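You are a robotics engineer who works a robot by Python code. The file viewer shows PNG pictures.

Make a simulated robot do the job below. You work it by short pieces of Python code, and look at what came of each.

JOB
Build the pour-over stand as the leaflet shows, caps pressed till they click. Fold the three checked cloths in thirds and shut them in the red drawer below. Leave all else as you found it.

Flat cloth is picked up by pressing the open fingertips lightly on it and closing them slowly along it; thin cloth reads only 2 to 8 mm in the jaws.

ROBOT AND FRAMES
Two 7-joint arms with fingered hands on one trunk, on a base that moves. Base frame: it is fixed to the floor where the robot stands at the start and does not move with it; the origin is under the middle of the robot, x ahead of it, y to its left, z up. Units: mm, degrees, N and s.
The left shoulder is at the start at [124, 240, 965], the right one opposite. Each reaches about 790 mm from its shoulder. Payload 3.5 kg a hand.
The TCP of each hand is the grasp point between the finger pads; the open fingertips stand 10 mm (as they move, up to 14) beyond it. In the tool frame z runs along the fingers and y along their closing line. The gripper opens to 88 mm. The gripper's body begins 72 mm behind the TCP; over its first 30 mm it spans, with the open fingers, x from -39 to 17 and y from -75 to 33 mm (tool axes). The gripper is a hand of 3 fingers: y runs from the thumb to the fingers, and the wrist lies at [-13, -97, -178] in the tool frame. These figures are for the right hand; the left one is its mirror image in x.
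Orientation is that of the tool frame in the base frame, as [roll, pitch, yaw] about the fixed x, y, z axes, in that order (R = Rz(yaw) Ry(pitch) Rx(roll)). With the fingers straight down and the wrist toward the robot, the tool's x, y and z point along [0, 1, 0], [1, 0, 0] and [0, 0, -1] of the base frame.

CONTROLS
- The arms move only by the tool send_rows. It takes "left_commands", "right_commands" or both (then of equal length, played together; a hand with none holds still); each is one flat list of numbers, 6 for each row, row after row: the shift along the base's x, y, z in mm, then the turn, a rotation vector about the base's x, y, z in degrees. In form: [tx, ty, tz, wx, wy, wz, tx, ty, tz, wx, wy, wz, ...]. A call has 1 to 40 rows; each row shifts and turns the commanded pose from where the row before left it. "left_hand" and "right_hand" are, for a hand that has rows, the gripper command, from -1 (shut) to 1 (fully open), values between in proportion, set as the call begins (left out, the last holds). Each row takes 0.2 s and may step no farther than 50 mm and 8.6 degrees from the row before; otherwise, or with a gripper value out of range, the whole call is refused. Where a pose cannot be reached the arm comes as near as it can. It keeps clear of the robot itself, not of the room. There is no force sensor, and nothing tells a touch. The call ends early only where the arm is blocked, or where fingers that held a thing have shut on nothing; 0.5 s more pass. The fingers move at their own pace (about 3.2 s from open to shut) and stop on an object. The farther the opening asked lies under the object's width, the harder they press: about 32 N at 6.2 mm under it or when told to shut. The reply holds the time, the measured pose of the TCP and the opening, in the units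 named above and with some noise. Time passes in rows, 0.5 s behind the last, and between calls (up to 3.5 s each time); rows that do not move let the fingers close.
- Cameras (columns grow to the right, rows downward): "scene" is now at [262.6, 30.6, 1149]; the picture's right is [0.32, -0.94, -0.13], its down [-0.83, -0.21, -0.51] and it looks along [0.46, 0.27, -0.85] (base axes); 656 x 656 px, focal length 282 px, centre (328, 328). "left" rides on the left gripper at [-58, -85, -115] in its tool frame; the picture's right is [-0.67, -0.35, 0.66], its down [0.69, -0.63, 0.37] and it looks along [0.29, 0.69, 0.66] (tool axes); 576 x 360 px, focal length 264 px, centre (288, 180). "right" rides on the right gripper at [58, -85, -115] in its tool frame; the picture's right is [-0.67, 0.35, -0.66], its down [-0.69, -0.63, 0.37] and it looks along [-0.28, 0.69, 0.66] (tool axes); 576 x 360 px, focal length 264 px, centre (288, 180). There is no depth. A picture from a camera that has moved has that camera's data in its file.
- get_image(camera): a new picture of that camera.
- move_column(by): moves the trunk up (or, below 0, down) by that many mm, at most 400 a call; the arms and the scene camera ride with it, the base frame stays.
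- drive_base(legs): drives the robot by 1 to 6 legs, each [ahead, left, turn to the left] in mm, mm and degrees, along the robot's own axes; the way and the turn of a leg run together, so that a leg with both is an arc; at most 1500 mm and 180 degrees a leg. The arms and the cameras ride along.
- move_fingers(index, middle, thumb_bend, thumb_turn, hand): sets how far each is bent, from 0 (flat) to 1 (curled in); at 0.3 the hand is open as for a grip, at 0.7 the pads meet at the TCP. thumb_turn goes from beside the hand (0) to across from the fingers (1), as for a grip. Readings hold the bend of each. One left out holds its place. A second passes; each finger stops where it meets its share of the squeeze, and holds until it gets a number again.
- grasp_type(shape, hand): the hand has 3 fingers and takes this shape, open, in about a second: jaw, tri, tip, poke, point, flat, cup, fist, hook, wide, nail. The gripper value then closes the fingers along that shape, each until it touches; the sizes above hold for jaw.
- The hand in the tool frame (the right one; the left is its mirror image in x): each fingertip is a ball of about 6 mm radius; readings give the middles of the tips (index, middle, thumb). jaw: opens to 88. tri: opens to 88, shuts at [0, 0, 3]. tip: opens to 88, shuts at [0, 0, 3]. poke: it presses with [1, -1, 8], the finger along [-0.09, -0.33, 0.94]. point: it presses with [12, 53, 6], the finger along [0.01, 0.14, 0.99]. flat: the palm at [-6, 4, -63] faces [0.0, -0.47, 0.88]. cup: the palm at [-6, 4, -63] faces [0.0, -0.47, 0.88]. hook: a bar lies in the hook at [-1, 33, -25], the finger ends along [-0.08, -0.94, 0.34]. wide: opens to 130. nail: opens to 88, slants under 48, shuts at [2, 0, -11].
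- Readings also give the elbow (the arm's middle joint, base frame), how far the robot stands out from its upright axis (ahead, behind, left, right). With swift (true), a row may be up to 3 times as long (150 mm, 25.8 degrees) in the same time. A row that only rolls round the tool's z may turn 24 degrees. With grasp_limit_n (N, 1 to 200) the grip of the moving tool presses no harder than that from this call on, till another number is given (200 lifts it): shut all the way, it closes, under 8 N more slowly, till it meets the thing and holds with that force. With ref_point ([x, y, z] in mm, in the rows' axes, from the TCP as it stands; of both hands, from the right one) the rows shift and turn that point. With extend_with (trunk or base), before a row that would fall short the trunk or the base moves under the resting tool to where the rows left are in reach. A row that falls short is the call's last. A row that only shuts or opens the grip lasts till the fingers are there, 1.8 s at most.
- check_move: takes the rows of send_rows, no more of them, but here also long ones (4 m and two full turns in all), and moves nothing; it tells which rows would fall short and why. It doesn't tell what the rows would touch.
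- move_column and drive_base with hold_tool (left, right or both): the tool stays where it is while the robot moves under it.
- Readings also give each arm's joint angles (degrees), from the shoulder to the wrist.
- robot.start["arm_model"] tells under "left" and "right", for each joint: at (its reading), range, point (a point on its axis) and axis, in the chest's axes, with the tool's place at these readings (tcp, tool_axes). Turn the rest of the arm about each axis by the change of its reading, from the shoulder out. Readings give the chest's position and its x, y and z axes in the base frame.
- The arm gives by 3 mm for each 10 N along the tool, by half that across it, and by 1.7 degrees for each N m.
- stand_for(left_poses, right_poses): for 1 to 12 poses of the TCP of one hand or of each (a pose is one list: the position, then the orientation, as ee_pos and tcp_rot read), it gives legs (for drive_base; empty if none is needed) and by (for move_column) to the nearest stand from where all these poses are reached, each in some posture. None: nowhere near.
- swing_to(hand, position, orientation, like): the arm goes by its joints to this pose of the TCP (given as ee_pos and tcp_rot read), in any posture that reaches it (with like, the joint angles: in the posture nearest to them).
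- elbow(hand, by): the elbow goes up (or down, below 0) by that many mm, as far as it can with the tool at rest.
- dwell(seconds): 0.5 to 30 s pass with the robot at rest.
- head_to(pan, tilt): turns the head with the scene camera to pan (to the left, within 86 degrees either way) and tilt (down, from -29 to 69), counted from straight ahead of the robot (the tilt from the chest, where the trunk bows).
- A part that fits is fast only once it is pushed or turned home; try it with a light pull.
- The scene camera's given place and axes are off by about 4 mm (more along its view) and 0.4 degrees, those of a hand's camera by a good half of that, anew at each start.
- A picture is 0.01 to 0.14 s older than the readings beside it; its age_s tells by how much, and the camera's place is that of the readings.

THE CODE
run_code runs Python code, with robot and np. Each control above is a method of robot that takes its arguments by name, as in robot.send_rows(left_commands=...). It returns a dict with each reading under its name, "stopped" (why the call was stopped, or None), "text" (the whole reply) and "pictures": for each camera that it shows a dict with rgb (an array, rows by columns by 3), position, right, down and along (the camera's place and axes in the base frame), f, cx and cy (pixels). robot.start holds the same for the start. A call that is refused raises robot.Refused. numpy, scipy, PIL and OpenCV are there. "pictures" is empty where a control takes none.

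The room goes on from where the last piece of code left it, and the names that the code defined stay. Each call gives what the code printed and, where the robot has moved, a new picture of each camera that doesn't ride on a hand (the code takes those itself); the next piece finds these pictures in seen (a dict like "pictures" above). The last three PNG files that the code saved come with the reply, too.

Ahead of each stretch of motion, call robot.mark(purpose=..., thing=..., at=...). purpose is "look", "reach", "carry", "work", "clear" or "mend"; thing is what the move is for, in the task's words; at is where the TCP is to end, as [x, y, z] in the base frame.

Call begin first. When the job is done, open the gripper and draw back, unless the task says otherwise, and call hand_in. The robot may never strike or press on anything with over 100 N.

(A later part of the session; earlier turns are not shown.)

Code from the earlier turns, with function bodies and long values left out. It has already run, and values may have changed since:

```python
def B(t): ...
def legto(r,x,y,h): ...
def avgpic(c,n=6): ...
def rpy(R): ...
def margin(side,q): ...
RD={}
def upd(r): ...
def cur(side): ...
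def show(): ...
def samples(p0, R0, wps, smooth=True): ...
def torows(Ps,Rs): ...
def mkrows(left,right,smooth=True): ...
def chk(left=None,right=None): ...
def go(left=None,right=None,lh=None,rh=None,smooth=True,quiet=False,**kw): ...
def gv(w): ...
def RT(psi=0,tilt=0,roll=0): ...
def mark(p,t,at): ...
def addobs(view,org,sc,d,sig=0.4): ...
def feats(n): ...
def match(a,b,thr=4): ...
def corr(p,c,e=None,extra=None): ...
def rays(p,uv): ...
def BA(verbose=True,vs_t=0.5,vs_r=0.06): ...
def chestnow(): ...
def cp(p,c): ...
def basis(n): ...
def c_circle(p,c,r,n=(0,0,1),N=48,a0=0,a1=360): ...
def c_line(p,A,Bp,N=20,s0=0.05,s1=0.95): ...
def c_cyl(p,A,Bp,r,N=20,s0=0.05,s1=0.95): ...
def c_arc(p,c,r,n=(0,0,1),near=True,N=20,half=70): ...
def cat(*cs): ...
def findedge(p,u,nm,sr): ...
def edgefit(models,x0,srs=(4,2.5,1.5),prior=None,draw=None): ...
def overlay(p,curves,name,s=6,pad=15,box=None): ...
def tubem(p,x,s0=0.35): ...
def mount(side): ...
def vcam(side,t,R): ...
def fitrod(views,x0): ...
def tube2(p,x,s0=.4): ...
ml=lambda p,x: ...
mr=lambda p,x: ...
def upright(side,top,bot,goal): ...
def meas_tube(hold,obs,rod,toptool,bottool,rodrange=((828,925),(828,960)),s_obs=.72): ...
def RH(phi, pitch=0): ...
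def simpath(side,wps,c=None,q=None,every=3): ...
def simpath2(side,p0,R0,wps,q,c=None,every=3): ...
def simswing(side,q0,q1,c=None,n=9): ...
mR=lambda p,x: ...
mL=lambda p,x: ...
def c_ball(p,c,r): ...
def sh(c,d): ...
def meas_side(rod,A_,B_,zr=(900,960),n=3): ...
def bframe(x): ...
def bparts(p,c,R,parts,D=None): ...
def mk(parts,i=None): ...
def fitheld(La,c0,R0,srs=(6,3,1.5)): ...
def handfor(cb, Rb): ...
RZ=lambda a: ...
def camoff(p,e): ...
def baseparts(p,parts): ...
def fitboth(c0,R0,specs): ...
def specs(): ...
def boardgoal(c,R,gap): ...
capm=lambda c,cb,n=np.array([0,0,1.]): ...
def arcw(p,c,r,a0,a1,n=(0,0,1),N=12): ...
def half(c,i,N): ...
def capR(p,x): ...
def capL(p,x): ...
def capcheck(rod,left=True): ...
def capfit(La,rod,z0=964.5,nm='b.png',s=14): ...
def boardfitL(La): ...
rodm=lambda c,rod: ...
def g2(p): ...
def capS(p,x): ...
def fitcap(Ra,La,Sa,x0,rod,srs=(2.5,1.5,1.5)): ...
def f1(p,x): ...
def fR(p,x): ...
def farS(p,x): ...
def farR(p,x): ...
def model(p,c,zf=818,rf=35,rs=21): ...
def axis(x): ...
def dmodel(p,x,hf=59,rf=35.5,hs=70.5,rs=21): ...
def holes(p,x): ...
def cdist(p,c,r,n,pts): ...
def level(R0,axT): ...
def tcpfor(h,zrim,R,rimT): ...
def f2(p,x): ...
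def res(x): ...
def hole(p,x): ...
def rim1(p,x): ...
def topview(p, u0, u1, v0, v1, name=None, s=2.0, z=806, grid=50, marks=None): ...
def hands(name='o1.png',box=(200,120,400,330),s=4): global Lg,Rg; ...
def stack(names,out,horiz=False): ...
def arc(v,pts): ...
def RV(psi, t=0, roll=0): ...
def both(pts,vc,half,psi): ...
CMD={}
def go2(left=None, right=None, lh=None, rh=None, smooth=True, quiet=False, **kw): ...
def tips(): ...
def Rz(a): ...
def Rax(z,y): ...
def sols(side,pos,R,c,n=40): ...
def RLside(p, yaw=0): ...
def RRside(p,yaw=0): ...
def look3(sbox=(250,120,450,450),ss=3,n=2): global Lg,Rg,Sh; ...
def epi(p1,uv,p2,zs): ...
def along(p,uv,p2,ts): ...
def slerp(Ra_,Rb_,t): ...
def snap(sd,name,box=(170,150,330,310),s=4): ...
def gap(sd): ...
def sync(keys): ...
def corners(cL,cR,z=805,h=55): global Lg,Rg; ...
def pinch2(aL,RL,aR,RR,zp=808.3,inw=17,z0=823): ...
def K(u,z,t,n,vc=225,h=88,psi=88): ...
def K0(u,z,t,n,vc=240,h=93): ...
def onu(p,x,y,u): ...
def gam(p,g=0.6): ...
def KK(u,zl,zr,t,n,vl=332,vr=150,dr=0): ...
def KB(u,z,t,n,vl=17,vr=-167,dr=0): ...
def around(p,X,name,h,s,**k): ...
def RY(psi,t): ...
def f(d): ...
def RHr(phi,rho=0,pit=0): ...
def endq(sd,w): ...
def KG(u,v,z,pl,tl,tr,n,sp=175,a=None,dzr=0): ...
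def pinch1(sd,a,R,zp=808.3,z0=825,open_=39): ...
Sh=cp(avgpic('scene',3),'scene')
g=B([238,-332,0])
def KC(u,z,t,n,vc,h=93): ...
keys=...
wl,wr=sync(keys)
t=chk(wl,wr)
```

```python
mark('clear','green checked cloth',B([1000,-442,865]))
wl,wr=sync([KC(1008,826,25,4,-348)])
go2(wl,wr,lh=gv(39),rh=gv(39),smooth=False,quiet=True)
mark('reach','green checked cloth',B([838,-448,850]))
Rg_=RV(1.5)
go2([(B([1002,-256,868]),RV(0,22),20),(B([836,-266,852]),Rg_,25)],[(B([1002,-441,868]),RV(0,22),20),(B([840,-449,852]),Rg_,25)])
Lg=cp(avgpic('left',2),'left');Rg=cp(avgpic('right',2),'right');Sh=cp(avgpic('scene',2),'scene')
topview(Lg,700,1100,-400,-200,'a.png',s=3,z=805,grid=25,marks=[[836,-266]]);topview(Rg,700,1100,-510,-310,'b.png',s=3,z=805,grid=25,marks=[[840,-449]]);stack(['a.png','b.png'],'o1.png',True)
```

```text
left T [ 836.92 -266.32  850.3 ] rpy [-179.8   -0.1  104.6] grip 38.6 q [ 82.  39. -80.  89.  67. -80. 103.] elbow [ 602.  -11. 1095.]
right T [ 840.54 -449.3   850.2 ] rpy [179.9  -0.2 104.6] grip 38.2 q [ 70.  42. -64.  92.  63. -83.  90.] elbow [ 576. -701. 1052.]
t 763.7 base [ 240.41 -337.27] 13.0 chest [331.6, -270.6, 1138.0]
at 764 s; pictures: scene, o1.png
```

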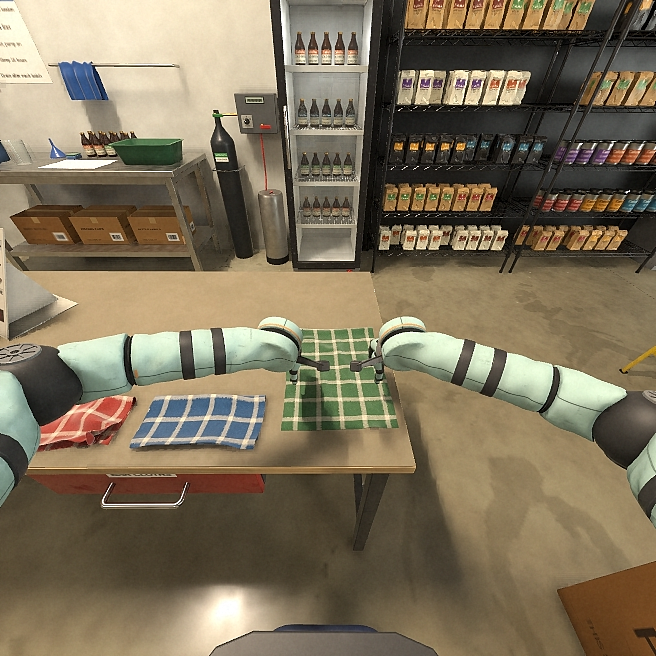

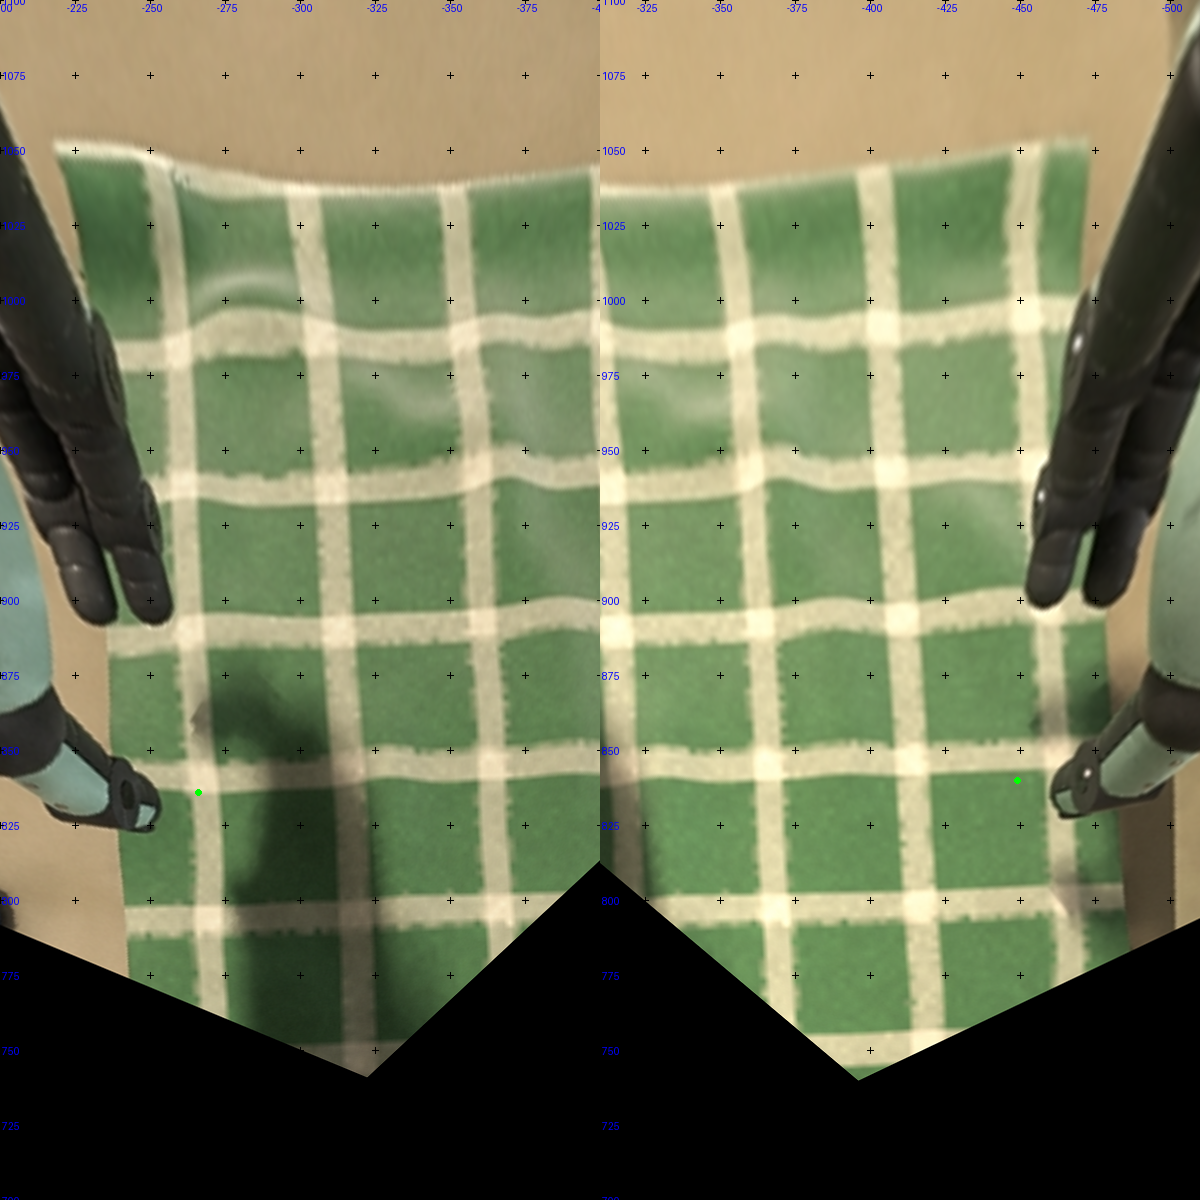

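```python
aL=[836,-269];aR=[844,-452];Rb=RV(2.5)
mark('reach','green checked cloth',B([*aR,808]))
pinch2(aL,Rb,aR,Rb,inw=0)
mark('work','green checked cloth',B([*aR,850]))
wl,wr=sync([([836,-269.5,850],Rb,[844,-451.5,850],Rb,4)])
go2(wl,wr,smooth=False);tips()
look3((250,310,430,450),6)
```

```text
pressed [ 836.77 -269.16  811.1 ] [ 844.36 -451.83  810.3 ] 51.4 51.4
half 22.5 19.2
left T [ 837.41 -269.93  809.9 ] rpy [179.6  -0.1 105.6] grip 13.1 q [ 78.  36. -81.  84.  61. -77. 104.] elbow [ 600.  -21. 1069.]
right T [ 844.51 -452.08  809.1 ] rpy [179.9  -0.1 105.4] grip 9.7 q [ 67.  40. -65.  86.  57. -76.  86.] elbow [ 572. -694. 1031.]
t 768.3 base [ 240.41 -337.27] 13.0 chest [330.2, -271.0, 1138.1]
left gap 15.4 [[-5.4, 8.1, 1.8], [9.1, 11.0, 1.9], [-0.8, -5.8, -0.1]]
right gap 13.2 [[5.2, 6.9, 2.0], [-9.3, 8.2, 1.8], [1.1, -5.6, 1.4]]
left T [ 837.11 -269.45  848.3 ] rpy [179.9  -0.2 105.7] grip 9.2 q [ 82.  38. -80.  88.  67. -81. 105.] elbow [ 603.  -15. 1094.]
right T [ 844.04 -451.45  848.1 ] rpy [180.   -0.1 105.4] grip 6.7 q [ 69.  42. -63.  90.  63. -82.  88.] elbow [ 576. -701. 1049.]
t 769.9 base [ 240.41 -337.27] 13.0 chest [331.6, -270.6, 1137.8]
left gap 13.2 [[-5.1, 7.3, 2.2], [9.6, 8.3, 2.4], [-0.9, -5.4, -0.3]]
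right gap 12.6 [[5.2, 6.9, 2.0], [-9.1, 7.8, 2.3], [1.1, -5.3, 1.1]]
at 770 s; pictures: scene, o1.png, o2.png
```

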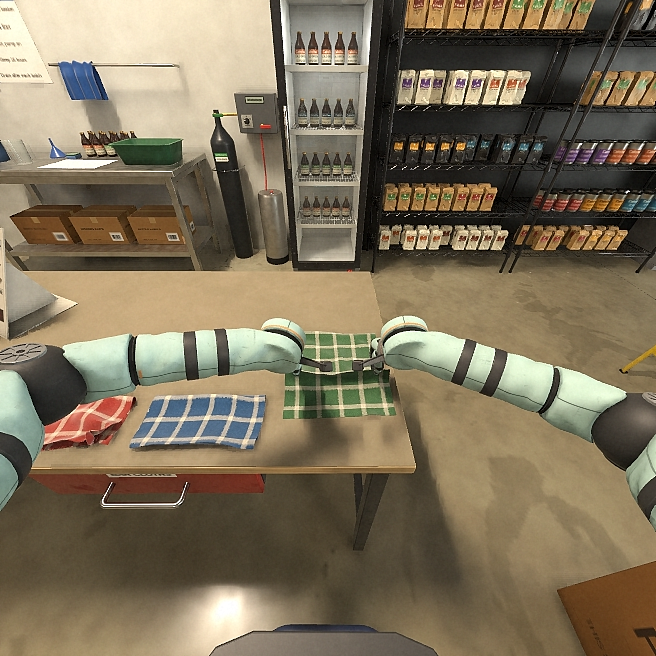

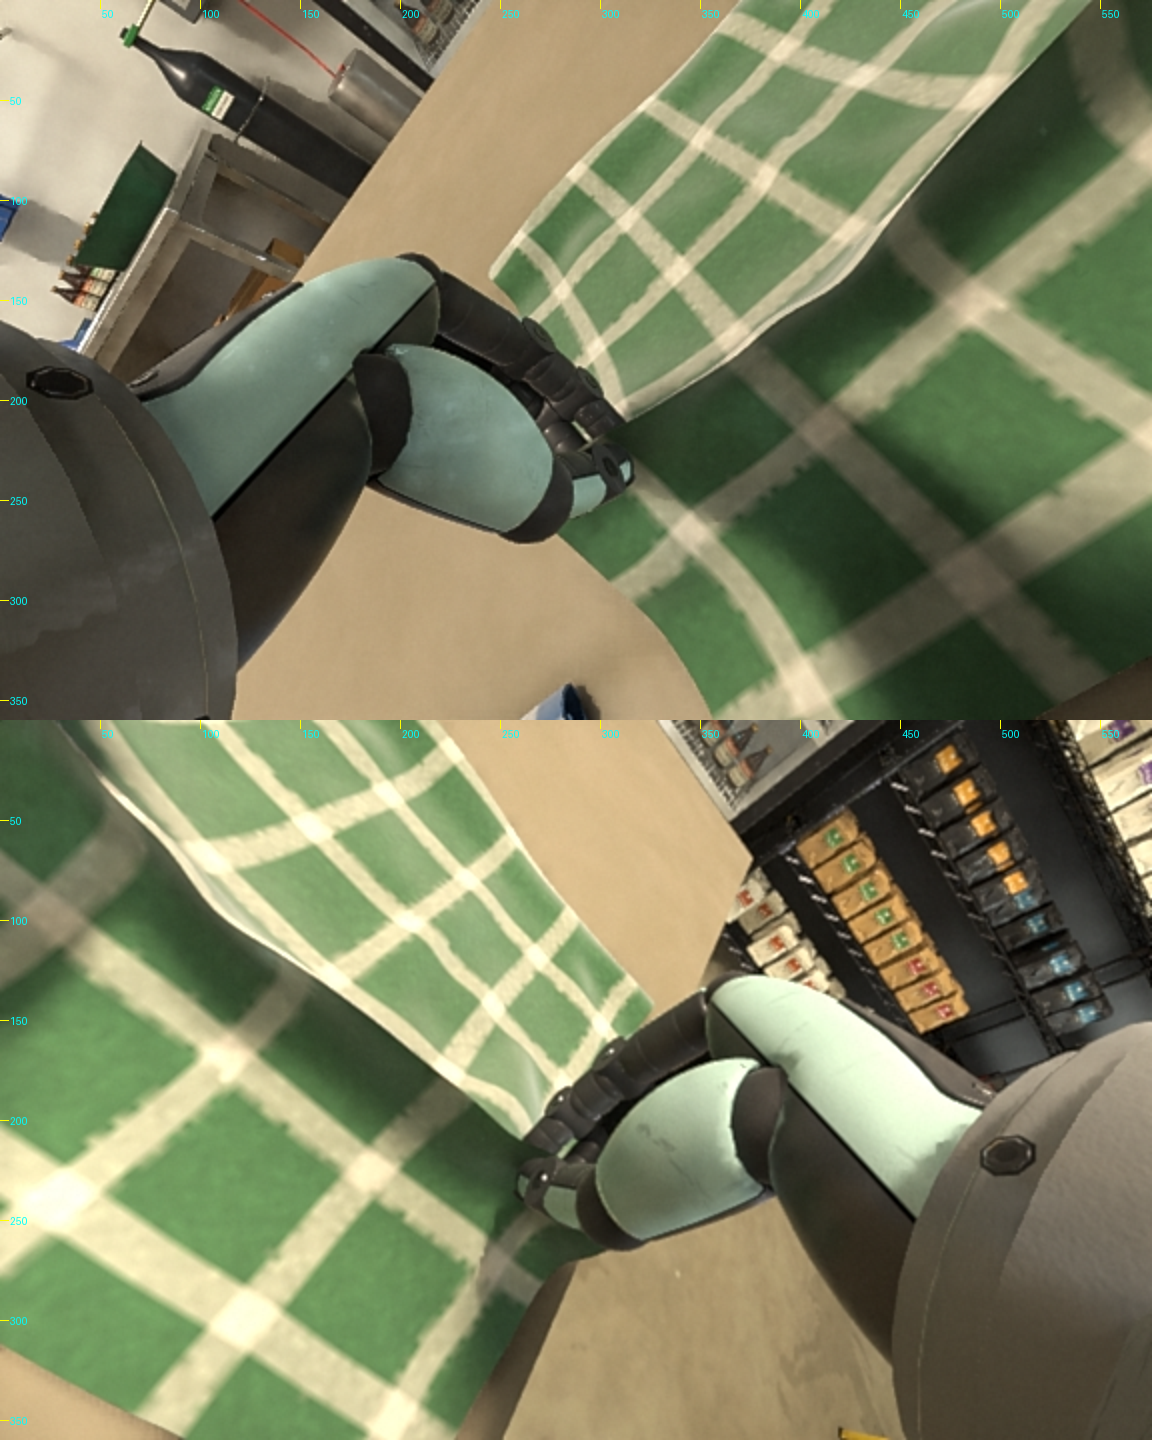

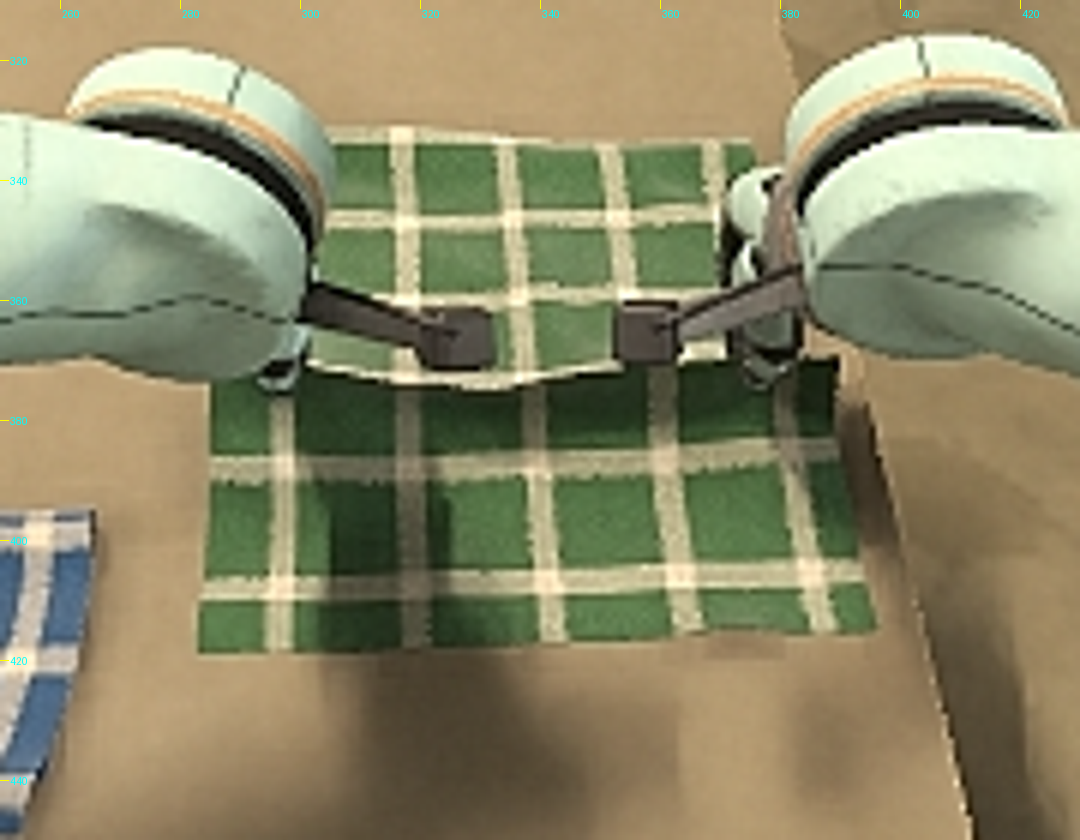

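```python
mark('work','green checked cloth',B([700,-440,1064]))
wl,wr=sync([([828,-266,930],RV(2),[834,-449,930],RV(2),3),([780,-260,1018],RV(1),[783,-444,1018],RV(1),4),([718,-256,1058],RV(0),[718,-440,1058],RV(0),3),([700,-256,1064],RV(0),[700,-440,1064],RV(0),2)])
t=chk(wl,wr)
if 'every row' in t:
    go2(wl,wr,smooth=False);tips()
```

```text
12 every row is in reach
left fingertips at the last pose, as now bent (base frame): [[748.0, -95.0, 1062.0], [746.0, -81.0, 1061.0], [735.0, -93.0, 1064.0]]
right fingertips at the last pose, as now bent (base frame): [[788.0, -264.0, 1062.0], [791.0, -277.0, 1062.0], [777.0, -270.0, 1063.0]]
left T [ 700.75 -256.29 1061.9 ] rpy [-180.     0.2  103. ] grip 9.0 q [ 107.   59.  -73.  125.  105. -105.  124.] elbow [ 566.   43. 1246.]
right T [ 700.34 -440.7  1062.6 ] rpy [-179.8    0.2  103.4] grip 0.7 q [  97.   60.  -62.  126.  107. -114.  123.] elbow [ 567. -737. 1210.]
t 772.8 base [ 240.41 -337.27] 13.0 chest [330.5, -270.7, 1138.3]
left gap 12.3 [[-5.1, 7.3, 2.2], [9.6, 8.3, 2.4], [0.0, -4.5, -0.2]]
right gap 10.8 [[6.1, 5.4, 3.6], [-8.5, 4.9, 1.5], [0.3, -5.6, 1.9]]
at 773 s; pictures: scene
```

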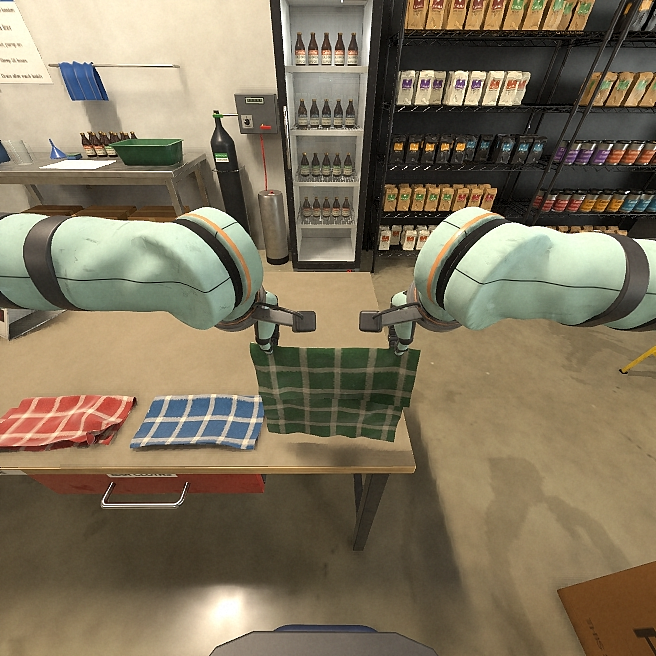

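```python
look3((220,310,440,470),6,n=3)
```

```text
at 774 s; pictures: o1.png, o2.png
```

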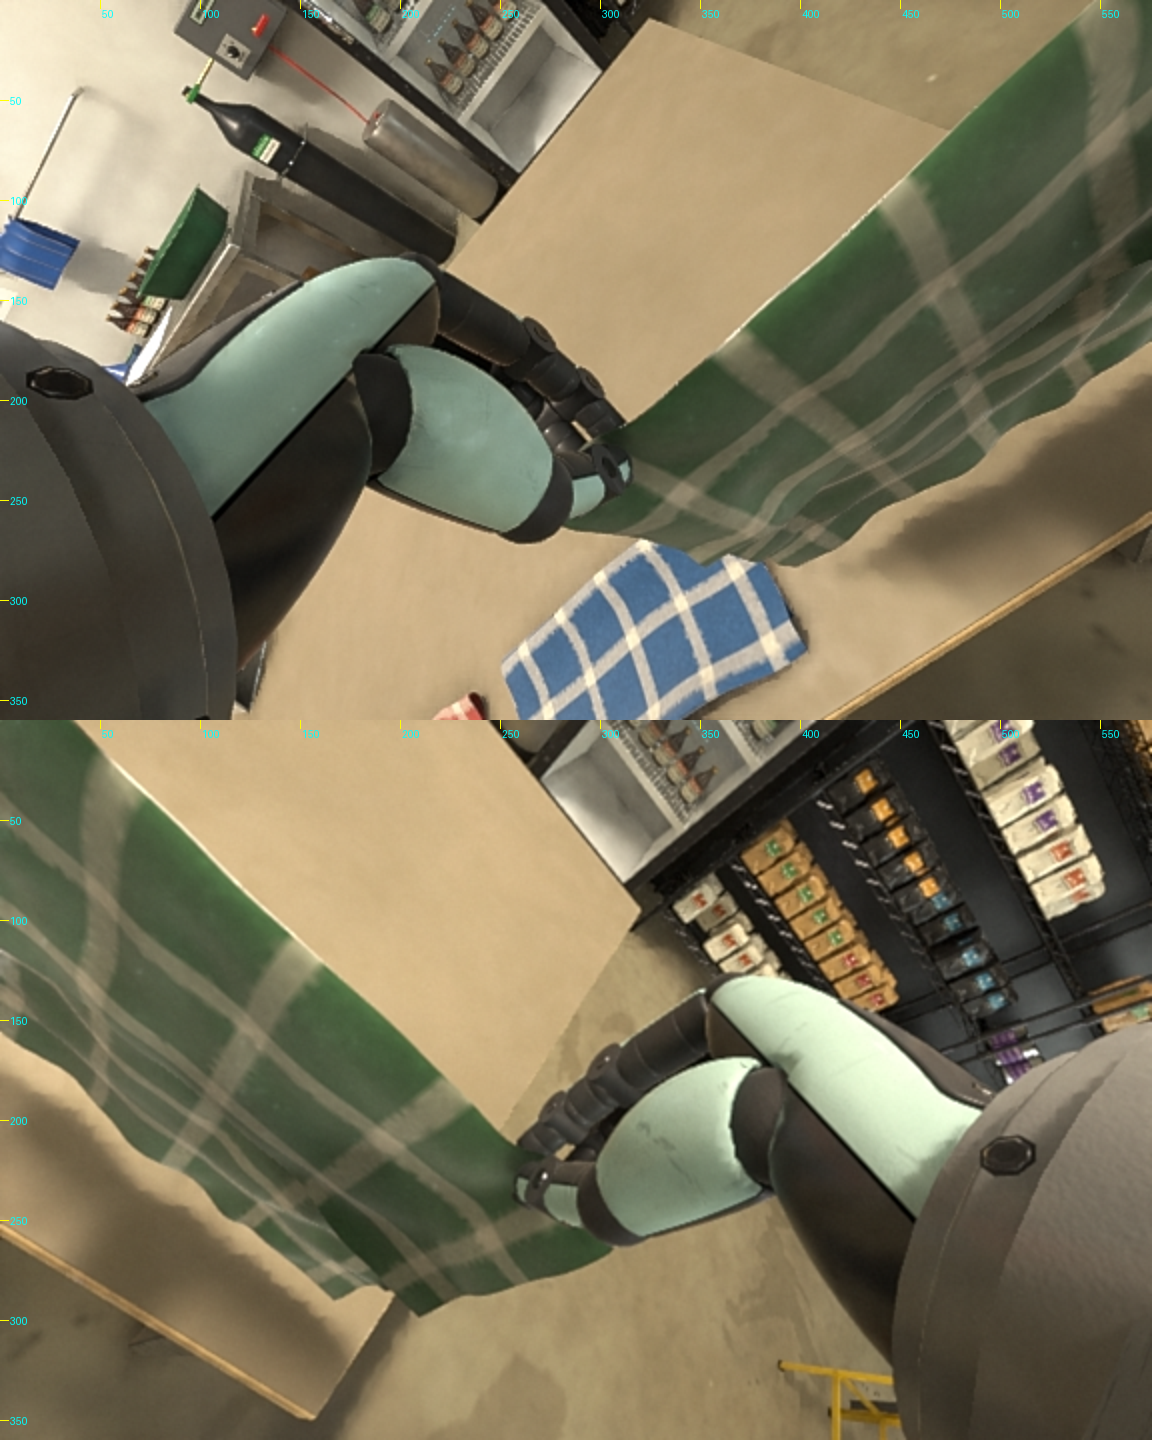

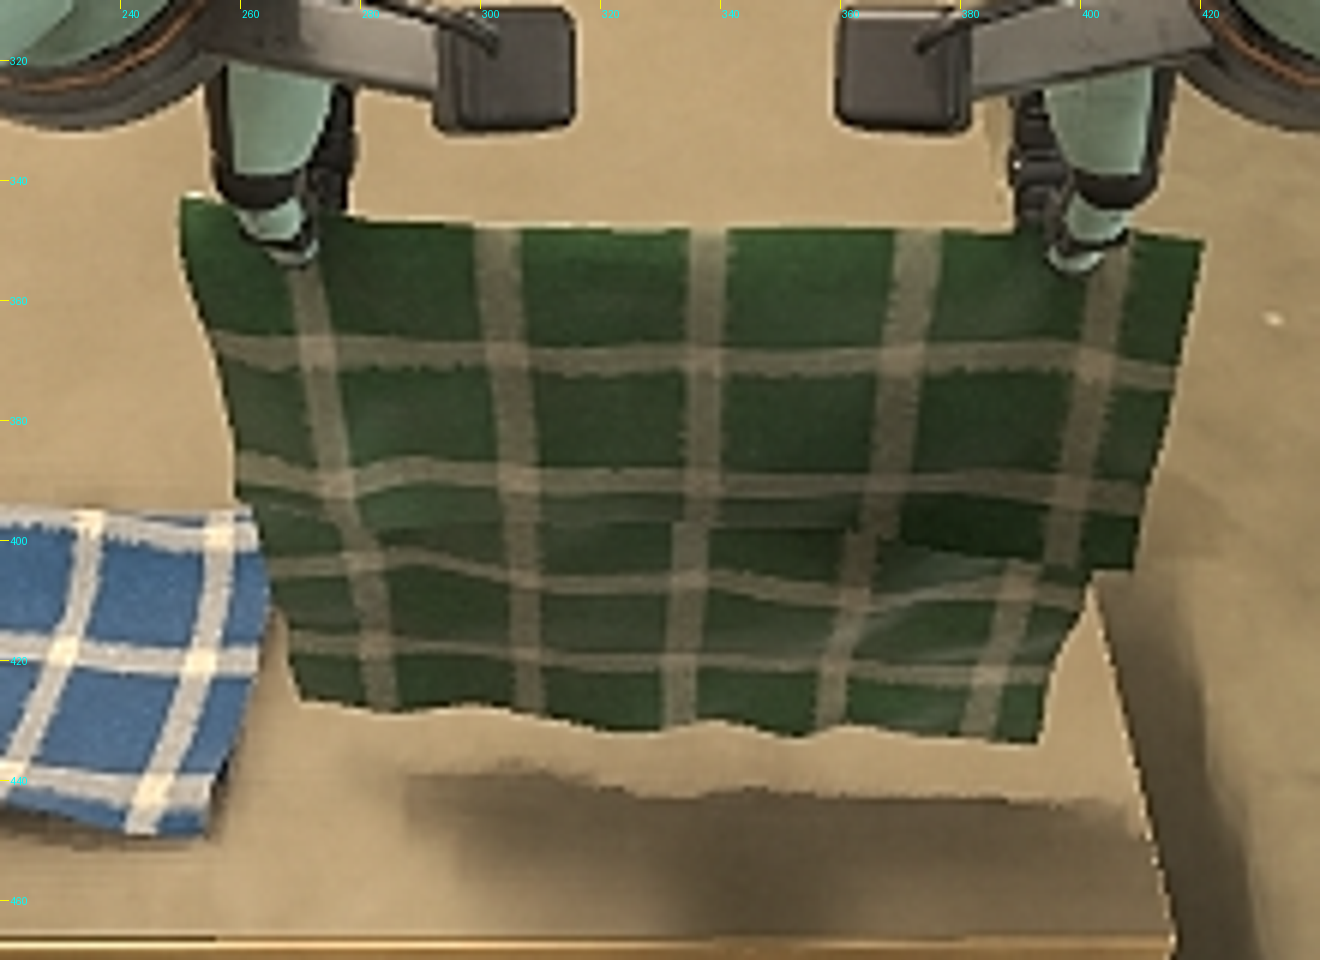

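```python
mark('work','green checked cloth',B([817,-440,937]))
wl,wr=sync([KC(702,1038,0,2,-348,92),KC(734,1012,4,3,-348,92),KC(817,937,25,8,-348,92)])
go2(wl,wr,smooth=False);tips()
look3((220,320,440,470),6,n=2)
topview(Sh,620,900,-530,-150,'o3.png',s=3,z=805,grid=25)
```

```text
left T [ 817.94 -255.64  934.9 ] rpy [155.2   0.  103.2] grip 9.0 q [ 84.  48. -82. 113.  45. -94. 125.] elbow [ 588.   30. 1121.]
right T [ 816.88 -439.79  934.8 ] rpy [155.    0.3 103.3] grip 0.7 q [ 73.  50. -70. 115.  42. -95. 116.] elbow [ 570. -727. 1080.]
t 777.4 base [ 240.41 -337.27] 13.0 chest [330.9, -270.6, 1138.4]
left gap 12.3 [[-5.1, 7.3, 2.2], [9.6, 8.3, 2.4], [0.0, -4.5, -0.2]]
right gap 10.8 [[6.1, 5.4, 3.6], [-8.5, 4.9, 1.5], [0.3, -5.6, 1.9]]
at 778 s; pictures: scene, o1.png, o2.png, o3.png
```

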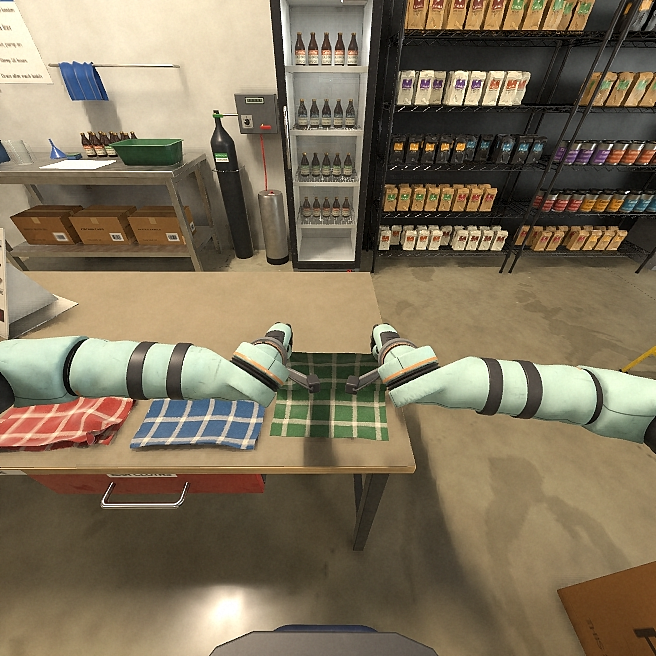

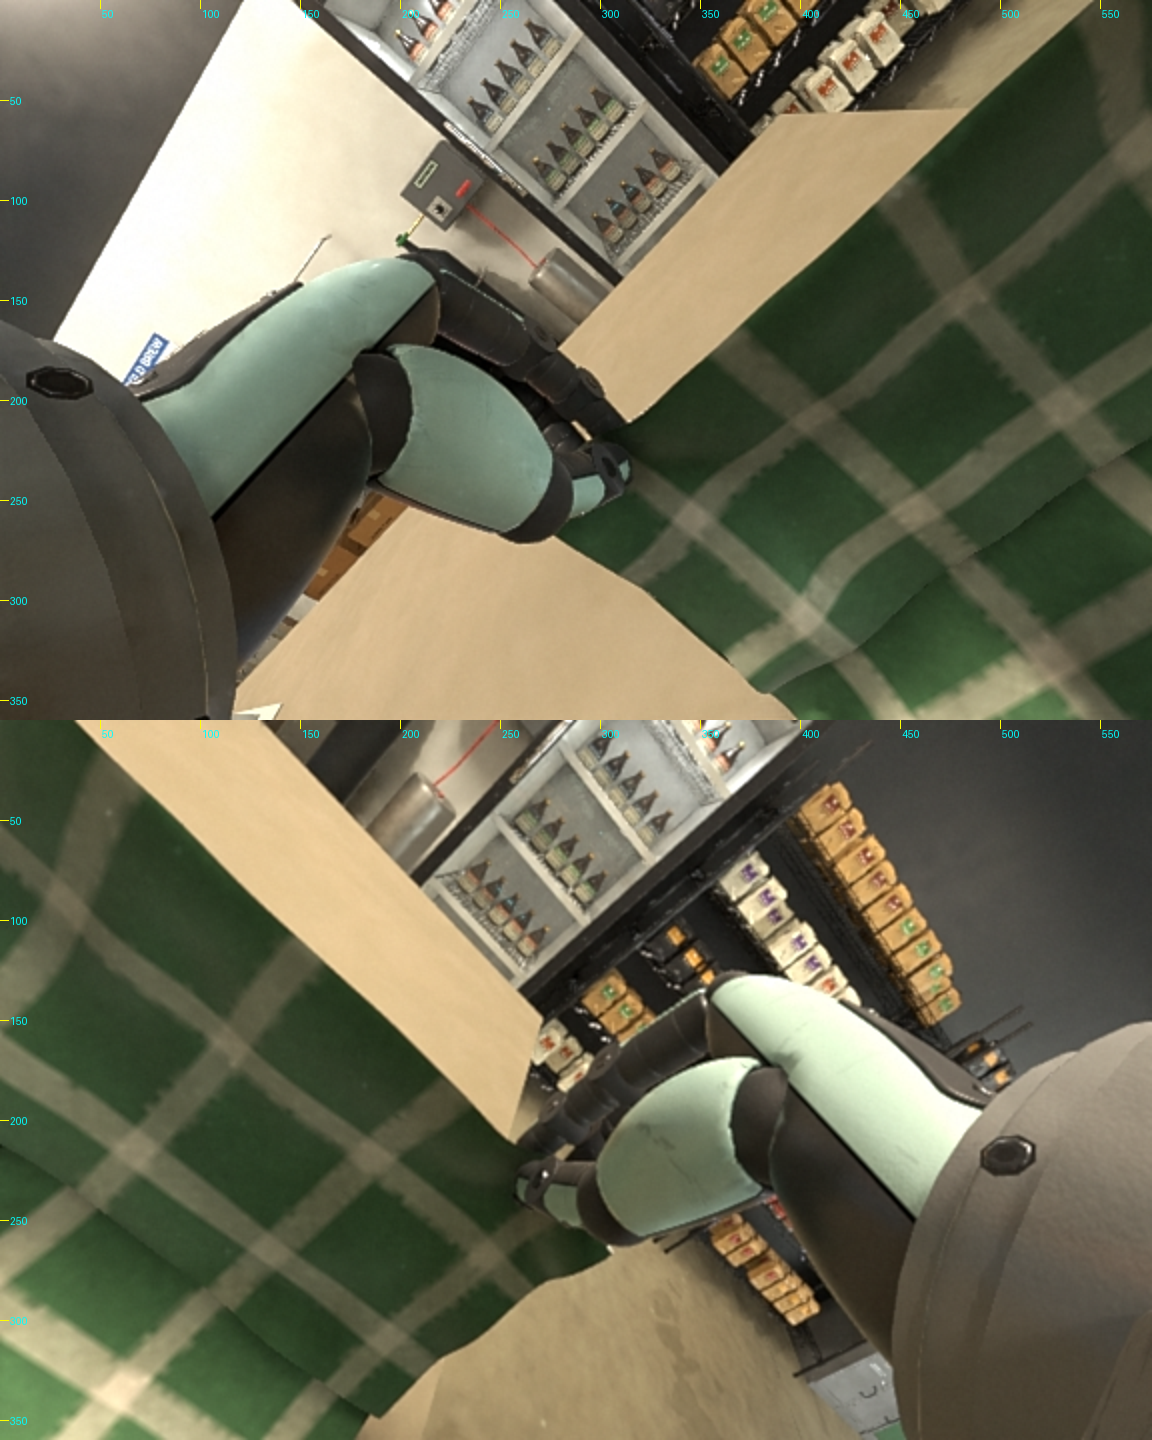

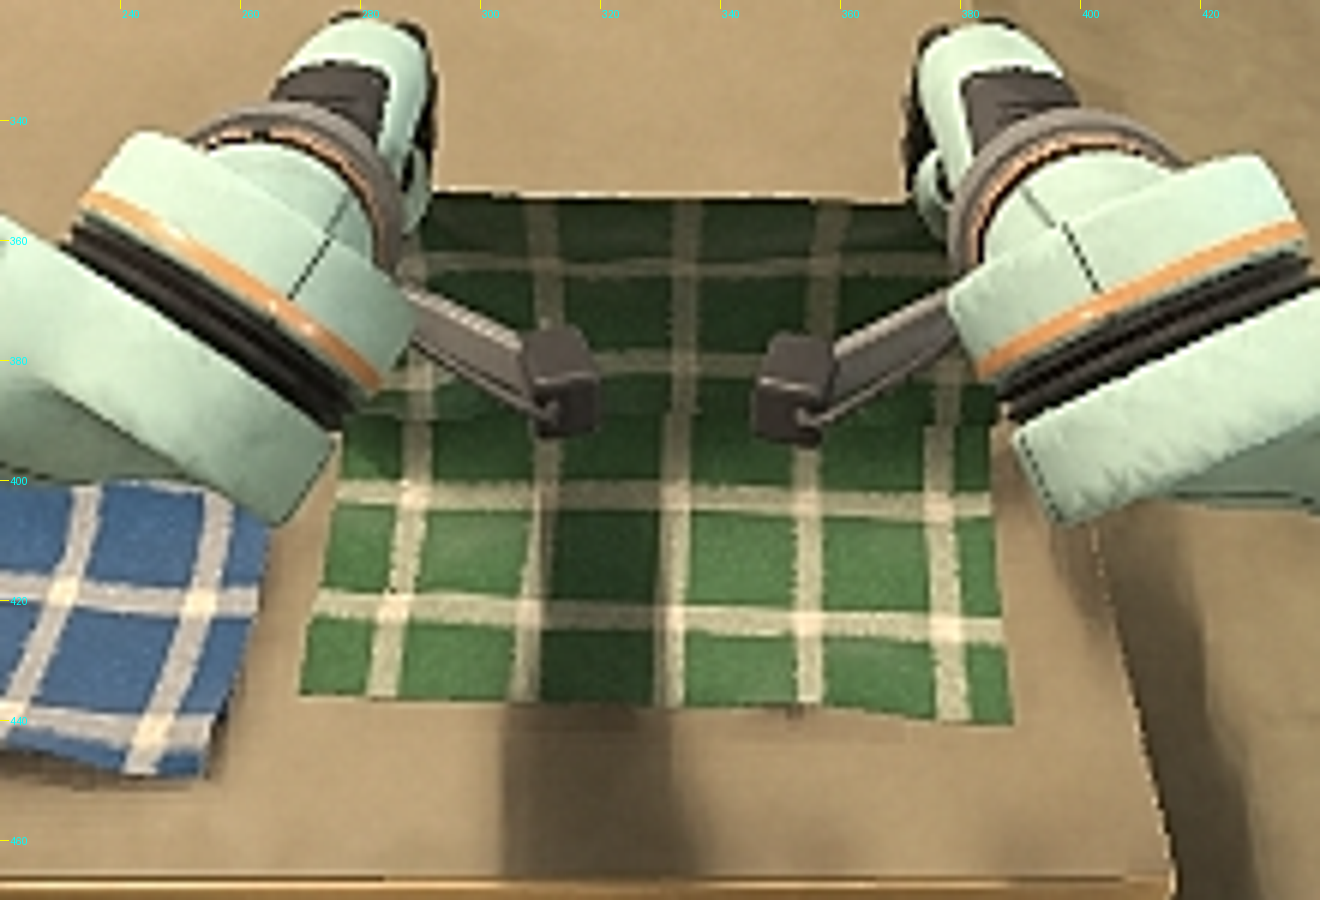

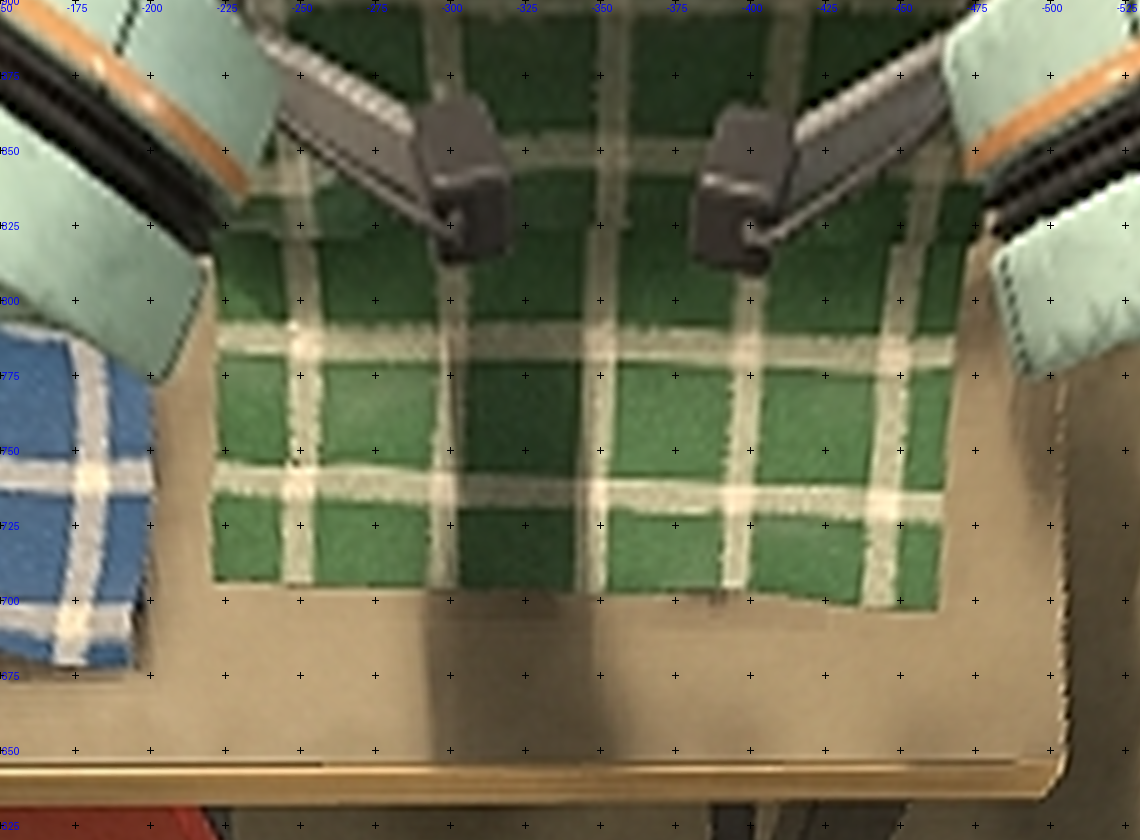

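```python
mark('work','green checked cloth',B([695,-434,824]))
def KD(ul,ur,z,t,n,vc): return ([ul,vc+92,z],RV(0,t),[ur,vc-92,z],RV(0,t),n)
wl,wr=sync([KD(817,816,922,30,2,-348),KD(761,758,872,37,5,-345),KD(713,707,832,40,5,-343),KD(702,695,824,40,2,-342)])
t=chk(wl,wr)
if 'every row' in t:
    go2(wl,wr,smooth=False,quiet=True);tips()
    look3((220,350,440,500),6,n=2)
    topview(Sh,620,900,-530,-150,'o3.png',s=3,z=812,grid=25)
```

```text
14 every row is in reach
left fingertips at the last pose, as now bent (base frame): [[749.0, -89.0, 827.0], [746.0, -75.0, 827.0], [737.0, -86.0, 820.0]]
right fingertips at the last pose, as now bent (base frame): [[781.0, -258.0, 824.0], [782.0, -273.0, 825.0], [773.0, -266.0, 819.0]]
left gap 12.3 [[-5.1, 7.3, 2.2], [9.6, 8.3, 2.4], [0.0, -4.5, -0.2]]
right gap 10.8 [[6.1, 5.4, 3.6], [-8.5, 4.9, 1.5], [0.3, -5.6, 1.9]]
at 781 s; pictures: scene, o1.png, o2.png, o3.png
```

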